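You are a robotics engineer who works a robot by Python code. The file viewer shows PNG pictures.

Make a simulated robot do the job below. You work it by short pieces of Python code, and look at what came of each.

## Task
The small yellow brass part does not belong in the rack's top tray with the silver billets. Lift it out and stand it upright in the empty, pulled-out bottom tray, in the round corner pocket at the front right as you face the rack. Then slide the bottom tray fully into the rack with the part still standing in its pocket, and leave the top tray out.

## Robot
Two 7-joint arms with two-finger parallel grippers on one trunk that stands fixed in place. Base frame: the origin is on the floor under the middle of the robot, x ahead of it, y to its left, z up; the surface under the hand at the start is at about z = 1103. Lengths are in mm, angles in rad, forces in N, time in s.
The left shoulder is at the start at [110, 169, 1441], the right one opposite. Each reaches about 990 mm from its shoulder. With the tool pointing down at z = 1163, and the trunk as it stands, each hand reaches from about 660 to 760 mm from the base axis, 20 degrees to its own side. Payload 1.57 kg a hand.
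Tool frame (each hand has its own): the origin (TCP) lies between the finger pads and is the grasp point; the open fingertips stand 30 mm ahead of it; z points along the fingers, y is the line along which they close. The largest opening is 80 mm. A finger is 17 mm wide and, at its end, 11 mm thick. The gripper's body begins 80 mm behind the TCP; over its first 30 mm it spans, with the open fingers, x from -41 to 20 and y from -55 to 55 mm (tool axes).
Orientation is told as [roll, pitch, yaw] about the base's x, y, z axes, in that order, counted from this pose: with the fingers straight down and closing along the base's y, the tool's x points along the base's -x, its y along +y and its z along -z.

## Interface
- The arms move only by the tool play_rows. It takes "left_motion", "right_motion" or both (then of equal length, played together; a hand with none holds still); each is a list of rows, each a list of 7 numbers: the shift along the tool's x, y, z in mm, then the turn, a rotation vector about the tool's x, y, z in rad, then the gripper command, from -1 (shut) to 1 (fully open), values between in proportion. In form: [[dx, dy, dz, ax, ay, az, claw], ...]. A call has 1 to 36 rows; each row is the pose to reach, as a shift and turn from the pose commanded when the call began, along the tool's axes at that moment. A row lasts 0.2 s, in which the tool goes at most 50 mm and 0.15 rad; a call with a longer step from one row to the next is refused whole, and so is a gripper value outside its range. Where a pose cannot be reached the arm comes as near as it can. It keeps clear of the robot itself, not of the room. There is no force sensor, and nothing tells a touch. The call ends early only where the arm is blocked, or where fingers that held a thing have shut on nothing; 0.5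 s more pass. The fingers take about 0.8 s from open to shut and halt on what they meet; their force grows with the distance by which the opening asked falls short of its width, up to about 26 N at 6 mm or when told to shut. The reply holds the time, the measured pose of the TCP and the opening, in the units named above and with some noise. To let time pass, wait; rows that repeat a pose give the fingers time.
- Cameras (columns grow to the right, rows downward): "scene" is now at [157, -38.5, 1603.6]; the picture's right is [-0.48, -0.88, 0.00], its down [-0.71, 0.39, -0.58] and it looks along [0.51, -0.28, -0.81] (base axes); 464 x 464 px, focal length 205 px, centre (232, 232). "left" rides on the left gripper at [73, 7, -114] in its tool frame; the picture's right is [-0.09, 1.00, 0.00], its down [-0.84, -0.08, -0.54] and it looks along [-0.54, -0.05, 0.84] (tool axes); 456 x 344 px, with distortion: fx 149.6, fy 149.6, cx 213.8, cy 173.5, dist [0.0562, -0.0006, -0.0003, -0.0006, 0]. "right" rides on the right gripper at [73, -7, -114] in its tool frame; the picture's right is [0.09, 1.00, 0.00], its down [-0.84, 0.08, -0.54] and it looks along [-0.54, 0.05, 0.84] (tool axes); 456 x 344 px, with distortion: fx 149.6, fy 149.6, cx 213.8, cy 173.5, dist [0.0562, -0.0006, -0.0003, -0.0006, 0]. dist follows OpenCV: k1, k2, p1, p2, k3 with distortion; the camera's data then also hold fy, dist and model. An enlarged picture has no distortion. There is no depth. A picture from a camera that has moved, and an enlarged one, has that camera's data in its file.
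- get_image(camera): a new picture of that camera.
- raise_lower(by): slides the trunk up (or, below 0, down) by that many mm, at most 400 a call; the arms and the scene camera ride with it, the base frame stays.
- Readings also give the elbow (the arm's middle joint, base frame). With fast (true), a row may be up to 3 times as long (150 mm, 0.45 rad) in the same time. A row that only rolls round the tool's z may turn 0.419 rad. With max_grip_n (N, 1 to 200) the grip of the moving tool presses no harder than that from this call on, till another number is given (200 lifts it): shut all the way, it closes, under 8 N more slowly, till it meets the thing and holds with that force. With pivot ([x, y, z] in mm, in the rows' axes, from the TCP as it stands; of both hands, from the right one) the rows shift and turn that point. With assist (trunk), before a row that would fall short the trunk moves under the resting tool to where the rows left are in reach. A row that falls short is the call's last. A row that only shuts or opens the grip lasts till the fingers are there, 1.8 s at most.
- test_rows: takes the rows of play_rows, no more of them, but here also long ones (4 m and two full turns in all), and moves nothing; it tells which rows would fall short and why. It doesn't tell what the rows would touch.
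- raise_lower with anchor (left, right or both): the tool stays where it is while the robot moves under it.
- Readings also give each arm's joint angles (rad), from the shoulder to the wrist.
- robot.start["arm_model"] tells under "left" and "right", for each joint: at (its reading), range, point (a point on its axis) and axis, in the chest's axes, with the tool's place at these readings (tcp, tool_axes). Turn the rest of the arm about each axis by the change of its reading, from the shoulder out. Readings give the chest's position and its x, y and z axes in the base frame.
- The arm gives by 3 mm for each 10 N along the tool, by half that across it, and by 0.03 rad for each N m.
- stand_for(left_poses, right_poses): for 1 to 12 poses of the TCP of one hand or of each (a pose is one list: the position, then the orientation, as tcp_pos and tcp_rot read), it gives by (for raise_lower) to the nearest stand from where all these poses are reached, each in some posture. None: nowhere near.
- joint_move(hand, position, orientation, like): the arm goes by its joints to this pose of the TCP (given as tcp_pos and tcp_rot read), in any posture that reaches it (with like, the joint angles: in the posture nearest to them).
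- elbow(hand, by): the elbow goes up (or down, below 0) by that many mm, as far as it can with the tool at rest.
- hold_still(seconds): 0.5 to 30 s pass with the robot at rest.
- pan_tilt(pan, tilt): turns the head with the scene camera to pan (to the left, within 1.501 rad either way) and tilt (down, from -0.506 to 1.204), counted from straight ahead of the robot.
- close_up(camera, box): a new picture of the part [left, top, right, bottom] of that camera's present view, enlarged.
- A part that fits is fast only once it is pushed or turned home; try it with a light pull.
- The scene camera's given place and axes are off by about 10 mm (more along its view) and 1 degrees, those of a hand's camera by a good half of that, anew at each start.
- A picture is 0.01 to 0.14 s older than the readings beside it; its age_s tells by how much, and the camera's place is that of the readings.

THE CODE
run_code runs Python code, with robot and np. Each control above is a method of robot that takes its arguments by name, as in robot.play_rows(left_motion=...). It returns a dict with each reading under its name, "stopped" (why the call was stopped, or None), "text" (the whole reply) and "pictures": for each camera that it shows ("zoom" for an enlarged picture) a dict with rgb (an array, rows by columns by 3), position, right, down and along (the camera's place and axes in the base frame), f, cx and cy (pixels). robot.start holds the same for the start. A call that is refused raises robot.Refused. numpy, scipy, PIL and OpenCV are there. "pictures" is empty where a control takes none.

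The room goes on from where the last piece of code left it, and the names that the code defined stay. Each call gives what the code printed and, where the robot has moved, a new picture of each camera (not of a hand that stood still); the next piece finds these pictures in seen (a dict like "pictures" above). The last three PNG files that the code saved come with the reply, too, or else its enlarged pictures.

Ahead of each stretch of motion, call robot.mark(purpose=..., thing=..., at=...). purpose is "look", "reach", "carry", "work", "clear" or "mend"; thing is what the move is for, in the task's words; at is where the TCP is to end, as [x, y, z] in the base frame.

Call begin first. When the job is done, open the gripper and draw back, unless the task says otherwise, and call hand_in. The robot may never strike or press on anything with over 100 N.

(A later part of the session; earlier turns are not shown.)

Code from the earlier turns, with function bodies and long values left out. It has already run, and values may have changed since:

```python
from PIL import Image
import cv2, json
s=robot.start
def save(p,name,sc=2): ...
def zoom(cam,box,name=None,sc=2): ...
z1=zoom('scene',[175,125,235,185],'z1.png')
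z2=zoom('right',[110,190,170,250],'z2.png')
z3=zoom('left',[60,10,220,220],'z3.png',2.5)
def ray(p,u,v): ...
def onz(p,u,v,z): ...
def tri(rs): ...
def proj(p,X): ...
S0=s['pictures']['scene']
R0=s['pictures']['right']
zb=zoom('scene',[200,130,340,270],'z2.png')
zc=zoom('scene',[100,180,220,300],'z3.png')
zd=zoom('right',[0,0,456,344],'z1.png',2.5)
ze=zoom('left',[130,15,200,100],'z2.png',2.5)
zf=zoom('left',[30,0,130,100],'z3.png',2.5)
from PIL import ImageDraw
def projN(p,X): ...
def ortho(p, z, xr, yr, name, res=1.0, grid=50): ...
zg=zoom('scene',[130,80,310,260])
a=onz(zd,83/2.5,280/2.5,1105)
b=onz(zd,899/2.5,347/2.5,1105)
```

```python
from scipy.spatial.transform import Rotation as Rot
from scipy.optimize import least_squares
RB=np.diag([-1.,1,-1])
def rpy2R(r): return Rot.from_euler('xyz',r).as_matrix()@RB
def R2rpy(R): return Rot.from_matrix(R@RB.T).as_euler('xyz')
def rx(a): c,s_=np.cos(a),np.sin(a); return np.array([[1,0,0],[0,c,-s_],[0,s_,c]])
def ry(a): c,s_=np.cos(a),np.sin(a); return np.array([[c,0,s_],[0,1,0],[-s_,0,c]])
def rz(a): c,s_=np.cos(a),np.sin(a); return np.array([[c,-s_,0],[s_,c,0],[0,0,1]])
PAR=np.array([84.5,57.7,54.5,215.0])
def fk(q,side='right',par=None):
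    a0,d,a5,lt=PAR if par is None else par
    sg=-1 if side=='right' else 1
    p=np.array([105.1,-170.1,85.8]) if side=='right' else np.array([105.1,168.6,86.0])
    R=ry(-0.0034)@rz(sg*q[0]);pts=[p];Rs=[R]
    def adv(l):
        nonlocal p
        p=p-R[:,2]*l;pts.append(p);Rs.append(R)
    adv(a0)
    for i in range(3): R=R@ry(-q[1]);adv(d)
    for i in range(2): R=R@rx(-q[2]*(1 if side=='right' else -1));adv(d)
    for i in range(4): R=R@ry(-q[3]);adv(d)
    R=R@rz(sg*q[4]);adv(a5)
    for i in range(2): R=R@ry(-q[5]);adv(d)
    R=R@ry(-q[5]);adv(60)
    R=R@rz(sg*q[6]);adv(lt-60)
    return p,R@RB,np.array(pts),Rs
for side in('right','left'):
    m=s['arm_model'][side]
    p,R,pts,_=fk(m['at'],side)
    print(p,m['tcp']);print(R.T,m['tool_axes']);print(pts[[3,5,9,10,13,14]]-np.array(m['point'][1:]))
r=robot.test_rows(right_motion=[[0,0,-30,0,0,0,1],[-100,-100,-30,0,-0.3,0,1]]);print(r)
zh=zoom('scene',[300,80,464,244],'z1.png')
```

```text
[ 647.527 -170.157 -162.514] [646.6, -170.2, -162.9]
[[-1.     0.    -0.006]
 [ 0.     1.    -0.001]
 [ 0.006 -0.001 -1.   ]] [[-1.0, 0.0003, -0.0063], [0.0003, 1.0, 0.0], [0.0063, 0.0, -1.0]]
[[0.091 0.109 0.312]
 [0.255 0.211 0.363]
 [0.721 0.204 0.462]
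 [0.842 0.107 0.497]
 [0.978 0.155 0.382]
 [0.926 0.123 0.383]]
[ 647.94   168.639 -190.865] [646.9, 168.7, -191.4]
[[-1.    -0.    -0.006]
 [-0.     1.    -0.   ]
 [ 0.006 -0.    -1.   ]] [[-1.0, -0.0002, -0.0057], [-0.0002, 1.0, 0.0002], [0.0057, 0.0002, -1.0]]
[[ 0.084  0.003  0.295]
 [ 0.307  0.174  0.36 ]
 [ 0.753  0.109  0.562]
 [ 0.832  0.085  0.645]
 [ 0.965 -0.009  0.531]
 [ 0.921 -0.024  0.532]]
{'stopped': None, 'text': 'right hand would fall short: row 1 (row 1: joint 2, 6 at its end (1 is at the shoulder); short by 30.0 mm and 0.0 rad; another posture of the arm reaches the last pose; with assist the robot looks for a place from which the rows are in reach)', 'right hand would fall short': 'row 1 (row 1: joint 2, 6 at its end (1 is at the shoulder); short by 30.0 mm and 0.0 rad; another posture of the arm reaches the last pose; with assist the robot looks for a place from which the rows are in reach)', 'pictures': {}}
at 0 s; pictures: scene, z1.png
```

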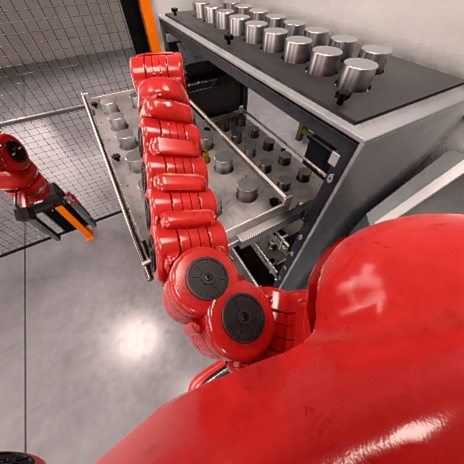

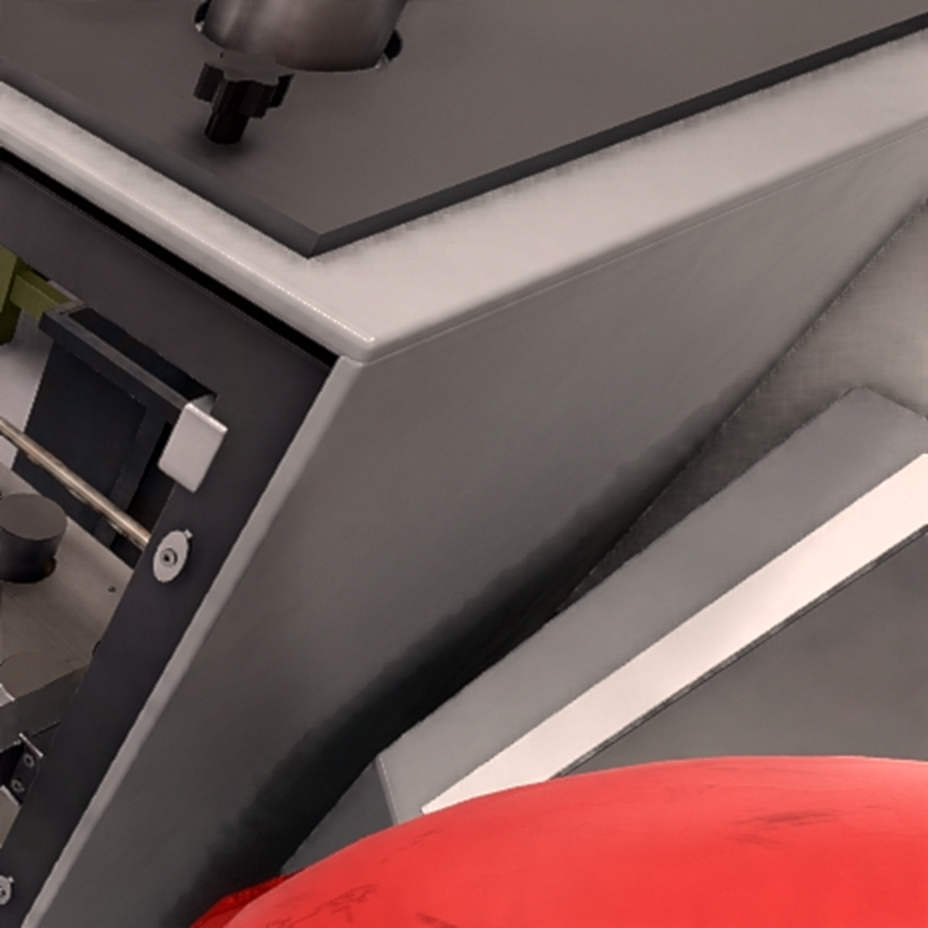

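```python
PAR=np.array([84.9,57.6,54.4,215.0])
def onax(p,u,v,ax,val):
    o,d=ray(p,u,v); return o+d*(val-o[ax])/d[ax]
for y in (-430,-470,-500):
    print(y,'post',onax(zh,365/2,360/2,1,y),onax(zh,35/2,928/2,1,y),'inner',onax(zh,210/2,400/2,1,y),onax(zb,765/2,450/2,1,y))
print('rail',[onz(zb,u/2,v/2,1120) for u,v in [(270,740),(735,520),(247,698),(765,450)]])
print('bar end',[onz(zc,392/2,768/2,z) for z in (1150,1165,1180)])
print('grey thing',[onz(zh,u/2,v/2,z) for u,v in [(378,758),(855,388),(422,808),(928,455)] for z in (0,1000)])
# top-tray front bar from left & right cameras: planes
def plane(p,a,b):
    o,d1=ray(p,*a);_,d2=ray(p,*b);n=np.cross(d1,d2);n/=np.linalg.norm(n);return n,n@o
n1,c1=plane(zd,(1140/2.5,257/2.5),(870/2.5,610/2.5));n2,c2=plane(z3,(0,290/2.5),(385/2.5,860/2.5))
for x in (550,700,900):
    print(x,np.linalg.solve(np.array([n1[1:],n2[1:]]),[c1-n1[0]*x,c2-n2[0]*x]))
# brass part fit in right cam zoom z2
def circ(P):
    P=np.array(P)[:,:2];A=np.c_[2*P,np.ones(len(P))];c=np.linalg.lstsq(A,(P**2).sum(1),rcond=None)[0]
    return c[:2],np.sqrt(c[2]+c[0]**2+c[1]**2)
print('R flange bottom',circ([onz(z2,u/2,v/2,1105) for u,v in [(521,172),(548,193),(570,222),(583,250),(587,275)]]))
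print('R flange top',circ([onz(z2,u/2,v/2,1113) for u,v in [(499,212),(530,237),(555,270),(569,305),(566,335),(545,364),(520,379),(498,385)]]))
print('R top',circ([onz(z2,u/2,v/2,1145) for u,v in [(387,423),(415,445),(436,478),(440,505),(420,535),(380,550),(345,554),(318,552)]]))
print('S top',circ([onz(z1,u/2,v/2,1145) for u,v in [(430,367),(465,367),(497,380),(514,405),(505,432),(475,448),(445,452),(428,450)]]))
print('S flange bottom',circ([onz(z1,u/2,v/2,1105) for u,v in [(486,606),(515,596),(540,578),(552,552)]]))
print('S billet top',circ([onz(z1,u/2,v/2,1153) for u,v in [(608,495),(660,425),(755,400),(860,428),(905,492),(860,560),(755,585),(650,557)]]))
print('S pocket',circ([onz(z1,u/2,v/2,1105) for u,v in [(613,627),(599,672),(630,728),(750,770),(870,738),(914,675),(906,632)]]))
```

```text
-430 post [ 351.614 -430.    1386.888] [ 355.917 -430.    1026.998] inner [ 397.867 -430.    1345.944] [ 397.398 -430.    1204.329]
-470 post [ 371.498 -470.    1364.746] [ 376.24  -470.     968.085] inner [ 422.476 -470.    1319.619] [ 421.96  -470.    1163.535]
-500 post [ 386.411 -500.    1348.14 ] [ 391.483 -500.     923.901] inner [ 440.934 -500.    1299.876] [ 440.381 -500.    1132.939]
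rail [array([ 418.19 , -210.938, 1120.   ]), array([ 419.542, -468.085, 1120.   ]), array([ 441.619, -213.068, 1120.   ]), array([ 448.172, -512.687, 1120.   ])]
bar end [array([ 412.49 ,   36.445, 1150.   ]), array([ 404.041,   33.967, 1165.   ]), array([ 395.593,   31.488, 1180.   ])]
grey thing [array([  693.189, -1916.116,     0.   ]), array([ 358.823, -745.241, 1000.   ]), array([  949.765, -3874.764,     0.   ]), array([  455.399, -1482.482,  1000.   ]), array([  576.217, -1890.004,    -0.   ]), array([ 314.795, -735.412, 1000.   ]), array([  717.901, -3750.115,     0.   ]), array([  368.125, -1435.564,  1000.   ])]
550 [  30.48  1147.217]
700 [  31.121 1152.936]
900 [  31.975 1160.562]
R flange bottom (array([ 801.81, -297.34]), np.float64(26.41374367987115))
R flange top (array([ 801.925, -294.936]), np.float64(24.048426500180515))
R top (array([ 804.022, -295.836]), np.float64(17.977439379924373))
S top (array([ 826.421, -283.646]), np.float64(18.05728163793052))
S flange bottom (array([ 824.721, -283.235]), np.float64(23.226460259925474))
S billet top (array([ 749.003, -330.981]), np.float64(35.63621549657714))
S pocket (array([ 747.772, -328.801]), np.float64(39.34252211691016))
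at 0 s; pictures: none, as the robot has not moved
```

```python
from scipy.interpolate import CubicSpline, PchipInterpolator, BSpline
last=s
def toolR(yaw,tilt,roll=0):  # deg; tilt outward along heading yaw
    return rz(np.radians(yaw))@ry(-np.radians(tilt))@rz(np.radians(roll))@RB
def pose(r,side): return np.array(r[side+'_tcp_pos'],float),rpy2R(r[side+'_tcp_rot'])
def chest(r): return np.array(r['chest position'],float),np.array(r['chest axes'],float).T
def fkw(q,side,r=None,dz=0):
    c,C=chest(last if r is None else r);c=c+[0,0,dz]
    p,R,pts,_=fk(q,side);return c+C@p,C@R,c+pts@C.T
LIM=np.array(s['arm_model']['right']['range']);G=np.array([1,3,2,4,1,3,1.])
def ik(p,R,q0,side='right',dz=0,w=2.0):
    q0=np.clip(q0,LIM[:,0]+1e-4,LIM[:,1]-1e-4)
    def f(q):
        a,B,_=fkw(q,side,dz=dz)
        return np.r_[a-p,300*Rot.from_matrix(B@R.T).as_rotvec(),w*(q-q0)]
    o=least_squares(f,q0,bounds=(LIM[:,0],LIM[:,1]))
    return o.x,np.linalg.norm(o.fun[:6])
def rows_from(base,poses,grips):
    p0,R0_=base
    if np.isscalar(grips): grips=[grips]*len(poses)
    return [[*map(float,R0_.T@(p-p0)),*map(float,Rot.from_matrix(R0_.T@R).as_rotvec()),float(g)] for (p,R),g in zip(poses,grips)]
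def timed(P,Rs,vmax=40,wmax=0.11,ramp=2.0,n=None):
    P=np.array(P);ro=Rot.from_matrix(np.array(Rs))
    ds=np.maximum(np.linalg.norm(np.diff(P,axis=0),axis=1)/vmax,(ro[:-1].inv()*ro[1:]).magnitude()/wmax)+1e-9
    S=np.r_[0,np.cumsum(ds)]
    if n is None: n=int(np.ceil(S[-1]+ramp))
    t=np.arange(n)+0.5;v=np.minimum(1,np.minimum(t,n-t)/ramp);sv=np.cumsum(v)/v.sum()*S[-1]
    idx=np.clip(np.searchsorted(S,sv-1e-9),0,len(S)-1)
    return [(P[i],ro[int(i)].as_matrix()) for i in idx]
def bpath(ctrl,k=2,N=1500):
    # clamped B-spline through first & last of control poses
    R0_=ctrl[0][1]
    C=np.array([np.r_[p,Rot.from_matrix(R0_.T@R).as_rotvec()] for p,R in ctrl]);k=min(k,len(C)-1)
    t=np.r_[[0]*k,np.linspace(0,1,len(C)-k+1),[1]*k]
    X=BSpline(t,C,k)(np.linspace(0,1,N))
    return X[:,:3],R0_@Rot.from_rotvec(X[:,3:]).as_matrix()
def claw(w): return w/40-1
def lowtip(p,R,w=80):
    return min((p+R@np.array([x,y,30]))[2] for x in(-8.5,8.5) for y in(-w/2-11,w/2+11))
Rg=toolR(-10,29)
Pb=np.array([801.,-296,1133]);Pg=Pb-18*Rg[:,2]
Ppre=Pg-40*Rg[:,2]+[0,0,25]
cmd={k:pose(s,k) for k in('left','right')}
path=timed(*bpath([cmd['right'],(np.array([705,-195,1228.]),toolR(-2,14)),(Ppre+[-15,3,25],Rg),(Ppre,Rg)]),vmax=35)
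q=np.array(s['right_joint angles'])
for p,R in path+[(Pg,Rg),(Pg+[0,0,95],Rg)]:
    q,e=ik(p,R,q);print(p,round(lowtip(p,R)),q,round(e,2))
print(robot.test_rows(right_motion=rows_from(cmd['right'],path+[(Pg,Rg),(Pg+[0,0,95],Rg)],1))['text'])
p0,R0_=cmd['right']
for y in(-40,40):
    print([proj(R0,p0+R0_@np.array([x,y,30]))*2.5 for x in(8.5,-8.5)])
t1=zoom('right',[140,130,200,175],'z1.png');t2=zoom('right',[230,135,290,180],'z2.png')
for t,y in((t1,-40),(t2,40)):
    print([proj(t,p0+R0_@np.array([x,y,30]))*2 for x in(8.5,-8.5)])
t3=zoom('scene',[0,150,110,260],'z3.png')
```

```text
[ 660.4   -172.085 1191.908] 1162 [-0.802  0.646  0.498  0.081 -0.343 -0.681 -0.329] 3.12
[ 676.122 -181.728 1203.74 ] 1173 [-0.78   0.646  0.494  0.092 -0.32  -0.673 -0.331] 0.0
[ 697.023 -198.202 1217.389] 1186 [-0.76   0.646  0.498  0.099 -0.29  -0.649 -0.333] 0.0
[ 717.29  -220.116 1227.244] 1196 [-0.736  0.646  0.506  0.101 -0.258 -0.619 -0.333] 0.0
[ 735.193 -247.635 1231.123] 1200 [-0.706  0.646  0.517  0.096 -0.228 -0.583 -0.331] 0.0
[ 753.467 -274.872 1227.715] 1197 [-0.663  0.646  0.52   0.081 -0.197 -0.54  -0.323] 0.0
[ 768.743 -289.348 1215.354] 1185 [-0.615  0.646  0.508  0.058 -0.178 -0.501 -0.309] 0.0
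[ 773.308 -291.117 1208.728] 1178 [-0.596  0.646  0.5    0.048 -0.174 -0.488 -0.302] 0.0
[ 792.406 -294.485 1148.743] 1118 [-0.512  0.629  0.465 -0.005 -0.121 -0.416 -0.274] 0.01
[ 792.406 -294.485 1243.743] 1213 [-0.361  0.646  0.348  0.049 -0.142 -0.516 -0.219] 0.01
every row is in reach
[array([441.277, 370.327]), array([443.079, 406.818])]
[array([633.458, 386.552]), array([624.429, 421.246])]
[array([551.456, 279.915]), array([561.658, 503.895])]
[array([358.978, 302.361]), array([304.244, 515.618])]
at 0 s; pictures: scene, z1.png, z2.png, z3.png
```

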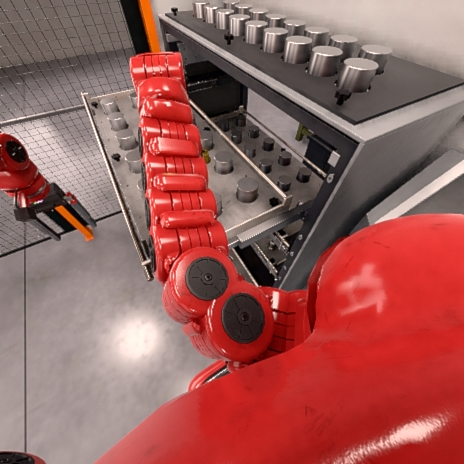

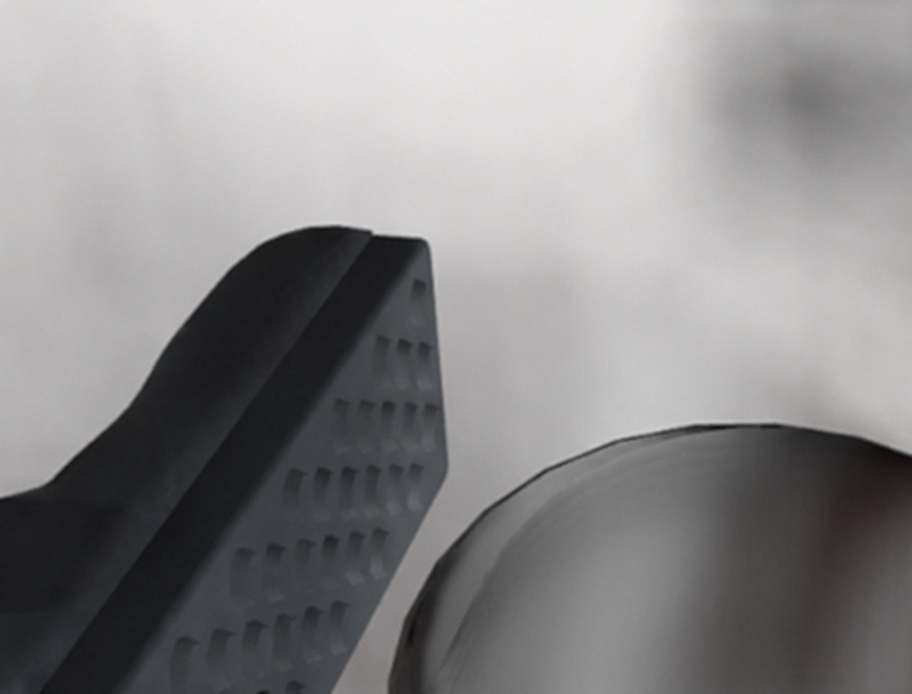

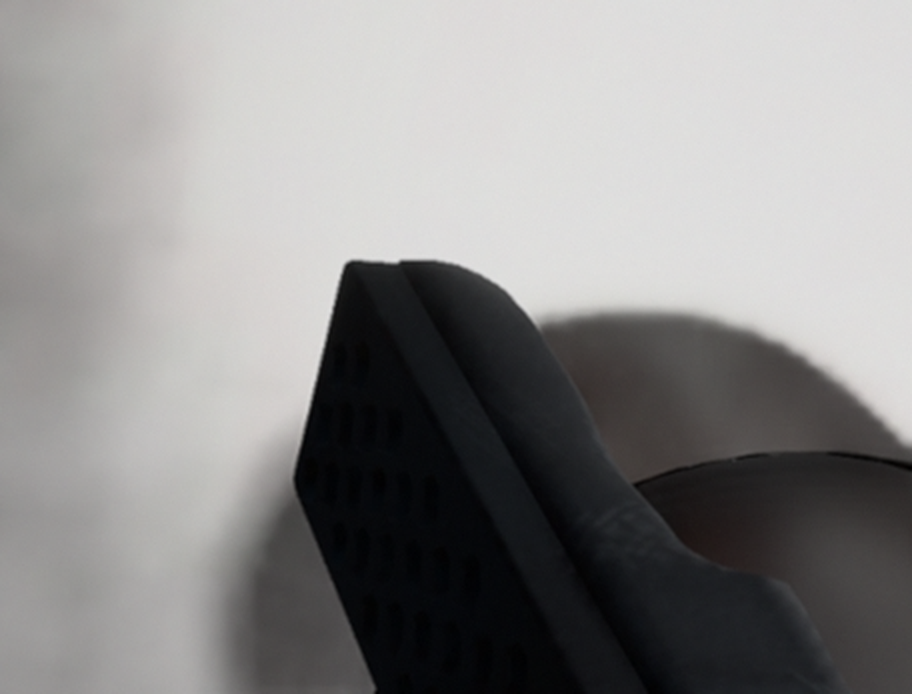

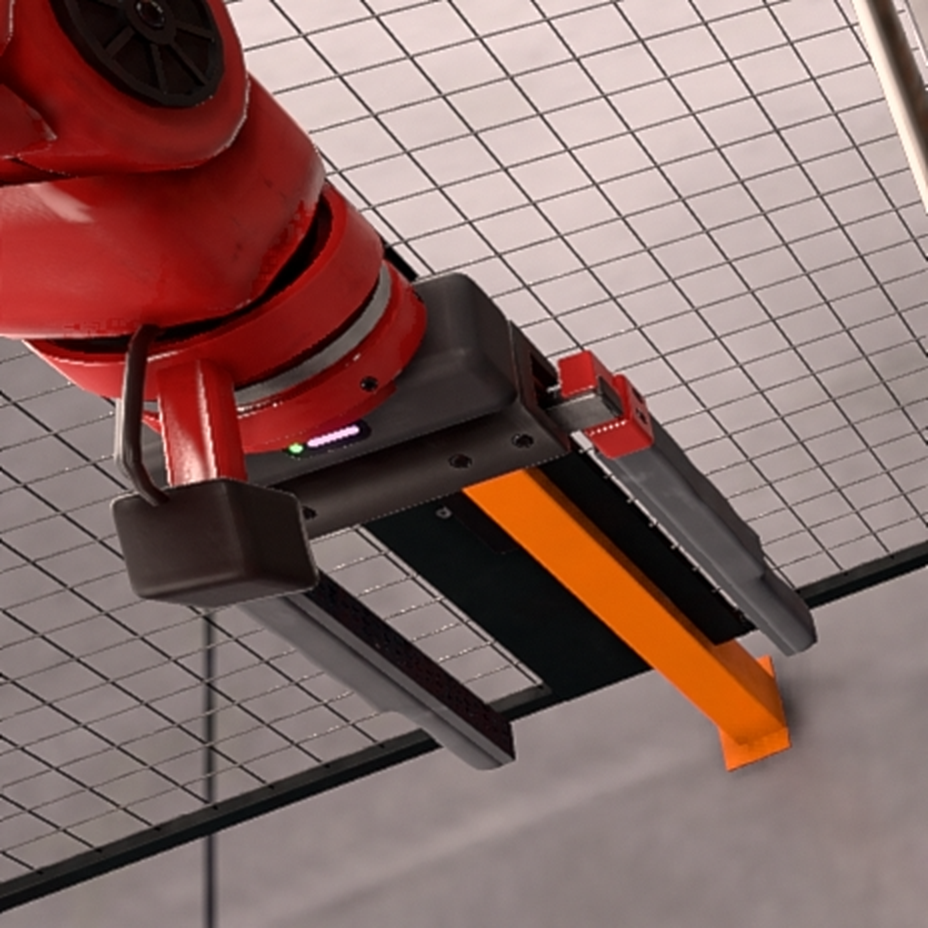

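```python
def show(r):
    print(r['text'])
def play(right=None,left=None,gr=None,gl=1,**kw):
    global last
    a={}
    if right is not None: a['right_motion']=rows_from(cmd['right'],right,gr)
    if left is not None: a['left_motion']=rows_from(cmd['left'],left,gl)
    r=robot.play_rows(**a,**kw);last=r
    for k,pa in(('right',right),('left',left)):
        if pa is not None:
            m=pose(r,k);e=m[0]-pa[-1][0];er=Rot.from_matrix(m[1]@pa[-1][1].T).as_rotvec()
            print(k,'err',e,er)
            cmd[k]=pa[-1] if r['stopped'] is None else m
    show(r);return r
robot.mark(purpose='reach',thing='yellow brass part',at=[float(v) for v in Pg])
n=len(path)
r1=play(right=path,gr=list(np.linspace(1,claw(66),n)))
R1=robot.get_image(camera='right')['pictures']['right'];save(R1,'z1.png',2.5)
u1=zoom('right',[160,110,280,200],'z2.png',2.5)
```

```text
right err [-0.808  0.117 -0.028] [-0.003 -0.002  0.   ]
clock: 3.0
left_tcp_pos: [655.3, 169.7, 1158.6]
left_tcp_rot: [-0.002, 0.002, 0.0]
left_width: 80.1
left_joint angles: [0.852, 0.607, -0.539, 0.101, 0.255, -0.693, 0.34]
left_elbow: [470.1, 232.4, 1376.3]
right_tcp_pos: [772.5, -291.0, 1208.7]
right_tcp_rot: [-0.003, -0.509, -0.173]
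right_width: 64.8
right_joint angles: [-0.548, 0.565, 0.49, 0.138, 0.031, -0.567, -0.267]
right_elbow: [483.8, -187.8, 1358.1]
right joints allow a turn about the tool's z of: [3.316, -2.967]
trunk travel left (down, up): [-754.0, 136.0]
chest position: [5.1, 0.1, 1355.9]
chest axes: [[1.0, 0.0, -0.0035], [0.0, 1.0, -0.0002], [0.0035, 0.0002, 1.0]]
head pan, tilt: [-0.503, 0.948]
at 3 s; pictures: scene, right, z1.png, z2.png
```

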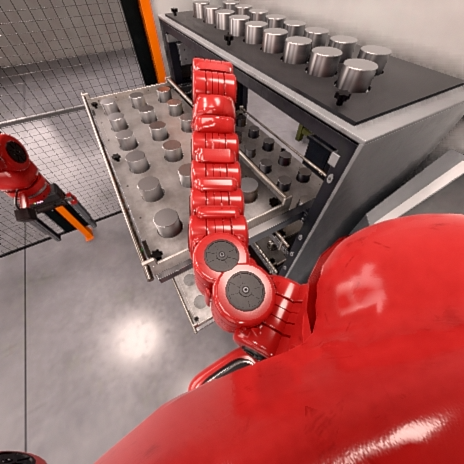

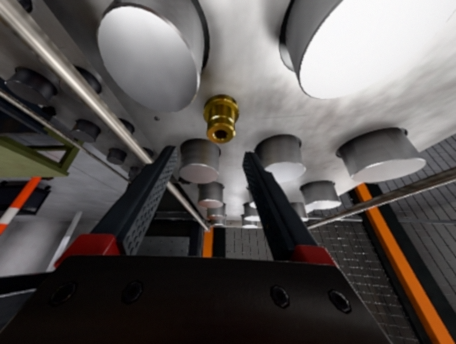

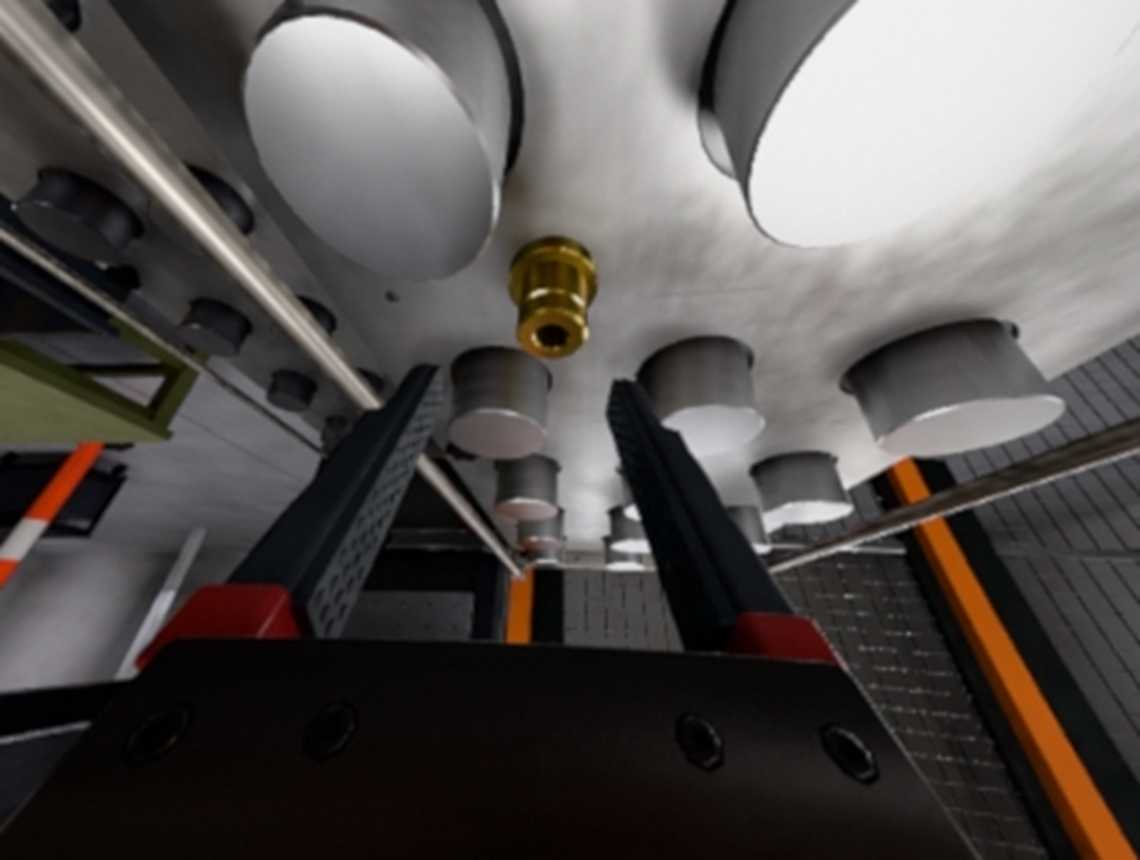

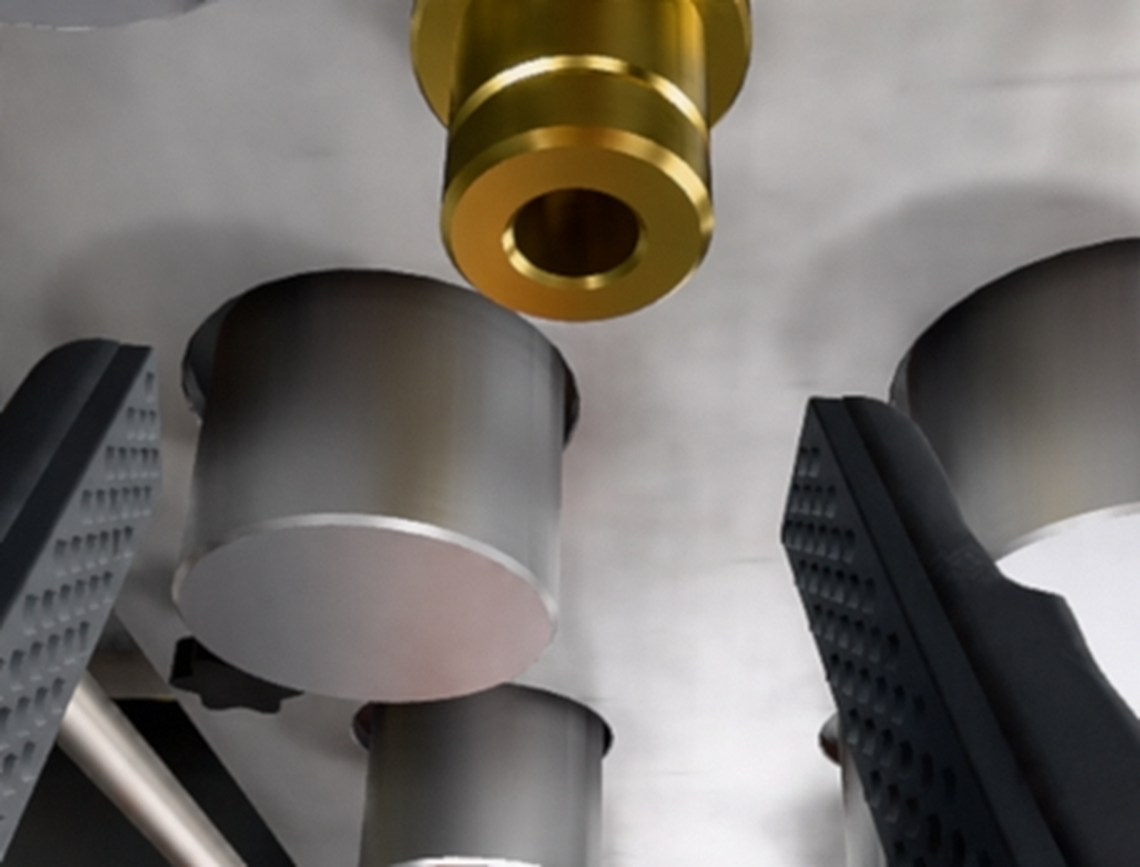

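```python
u2=zoom('right',[140,80,260,170],'z1.png',2.5)
v1=zoom('scene',[110,160,240,290],'z2.png',2.5)
v2=zoom('scene',[160,260,240,340],'z3.png',2)
```

```text
at 3 s; pictures: z1.png, z2.png, z3.png
```

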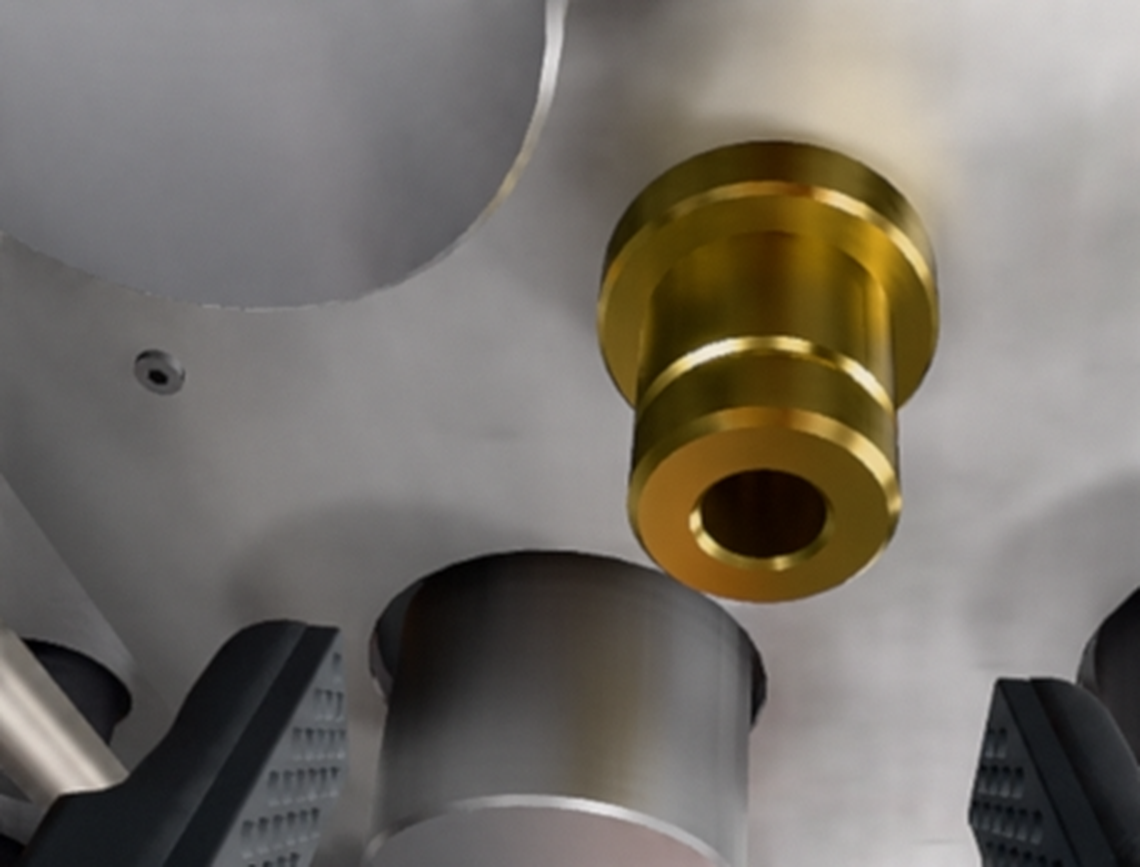

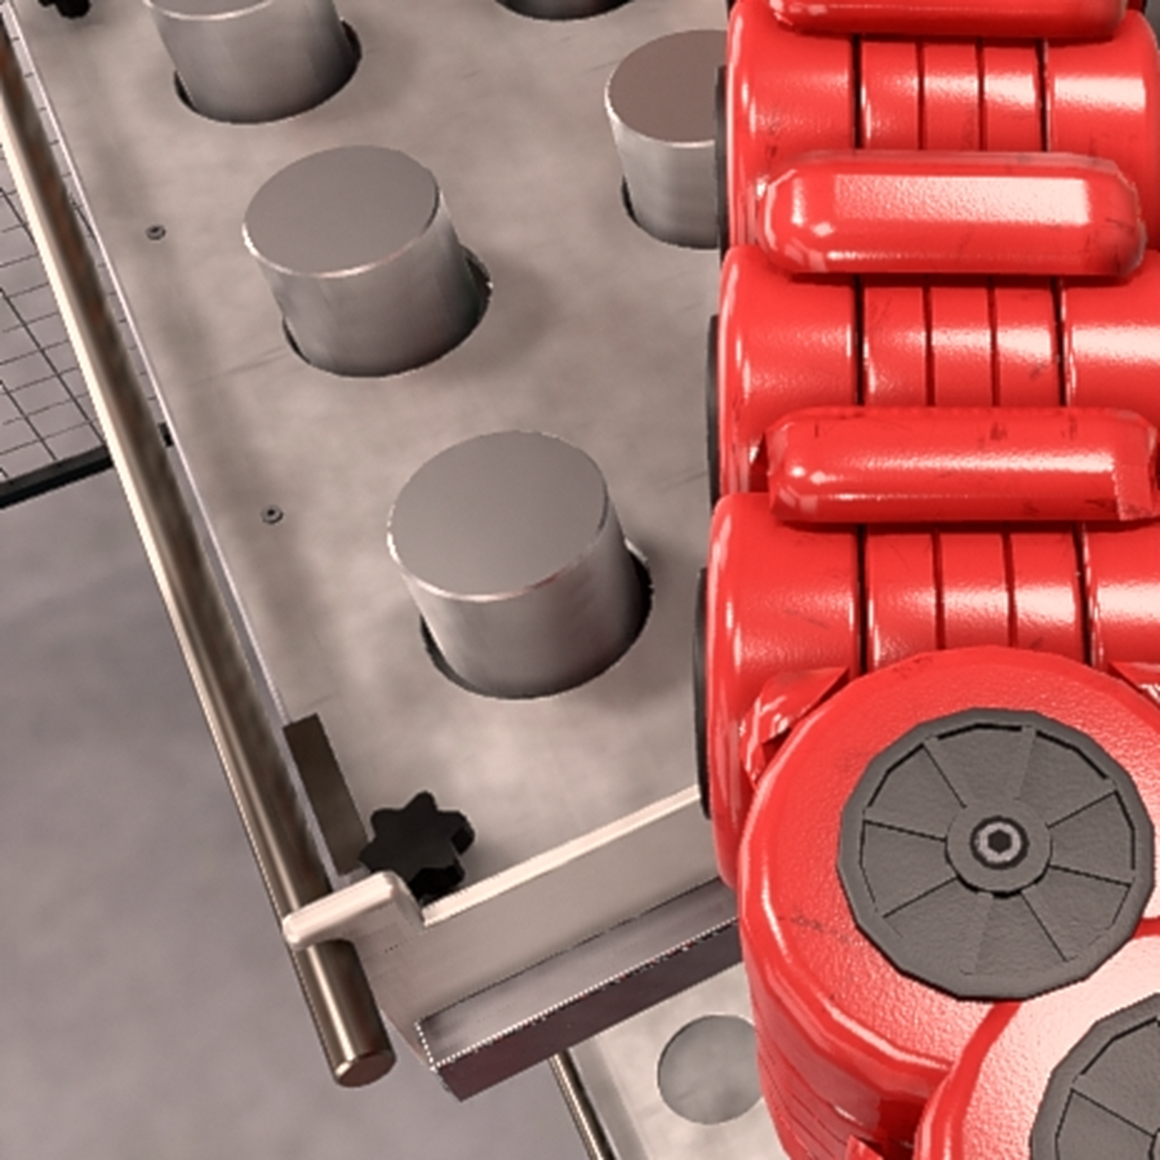

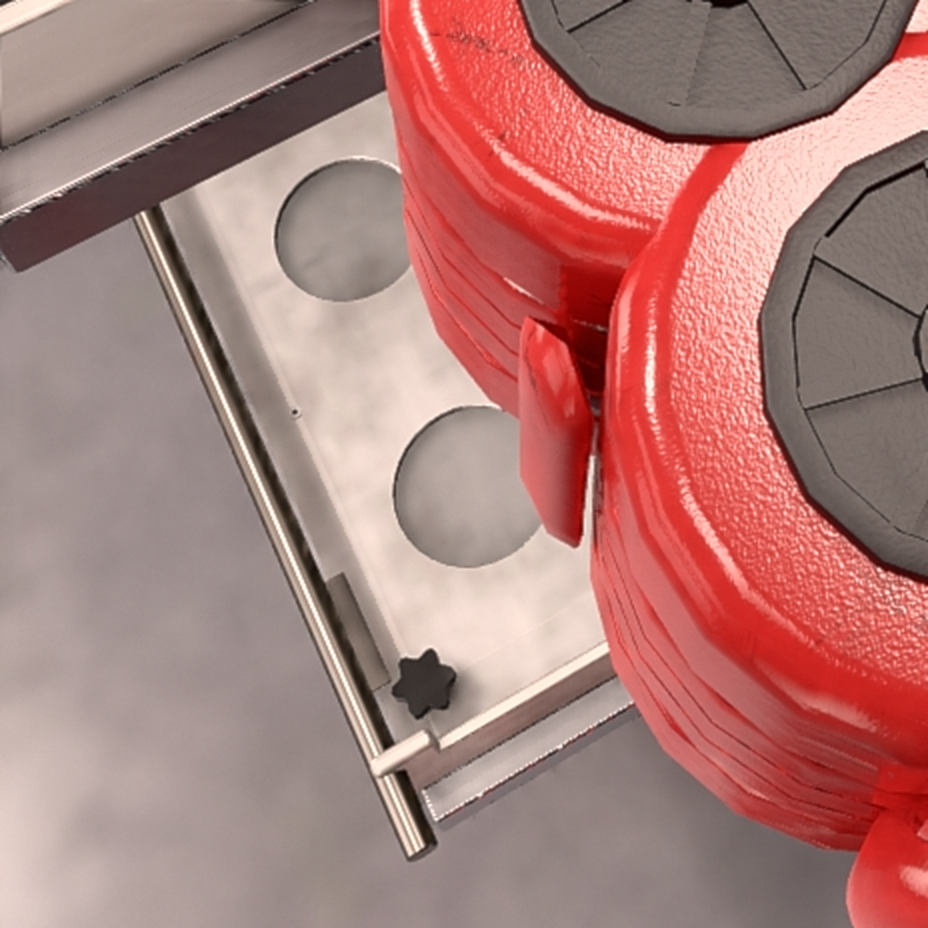

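```python
w1=zoom('left',[155,120,275,210],'z1.png',2.5)
u3=zoom('right',[80,0,240,120],'z2.png',2.5)
u4=zoom('right',[240,80,440,230],'z3.png',2.5)
```

```text
at 3 s; pictures: z1.png, z2.png, z3.png
```

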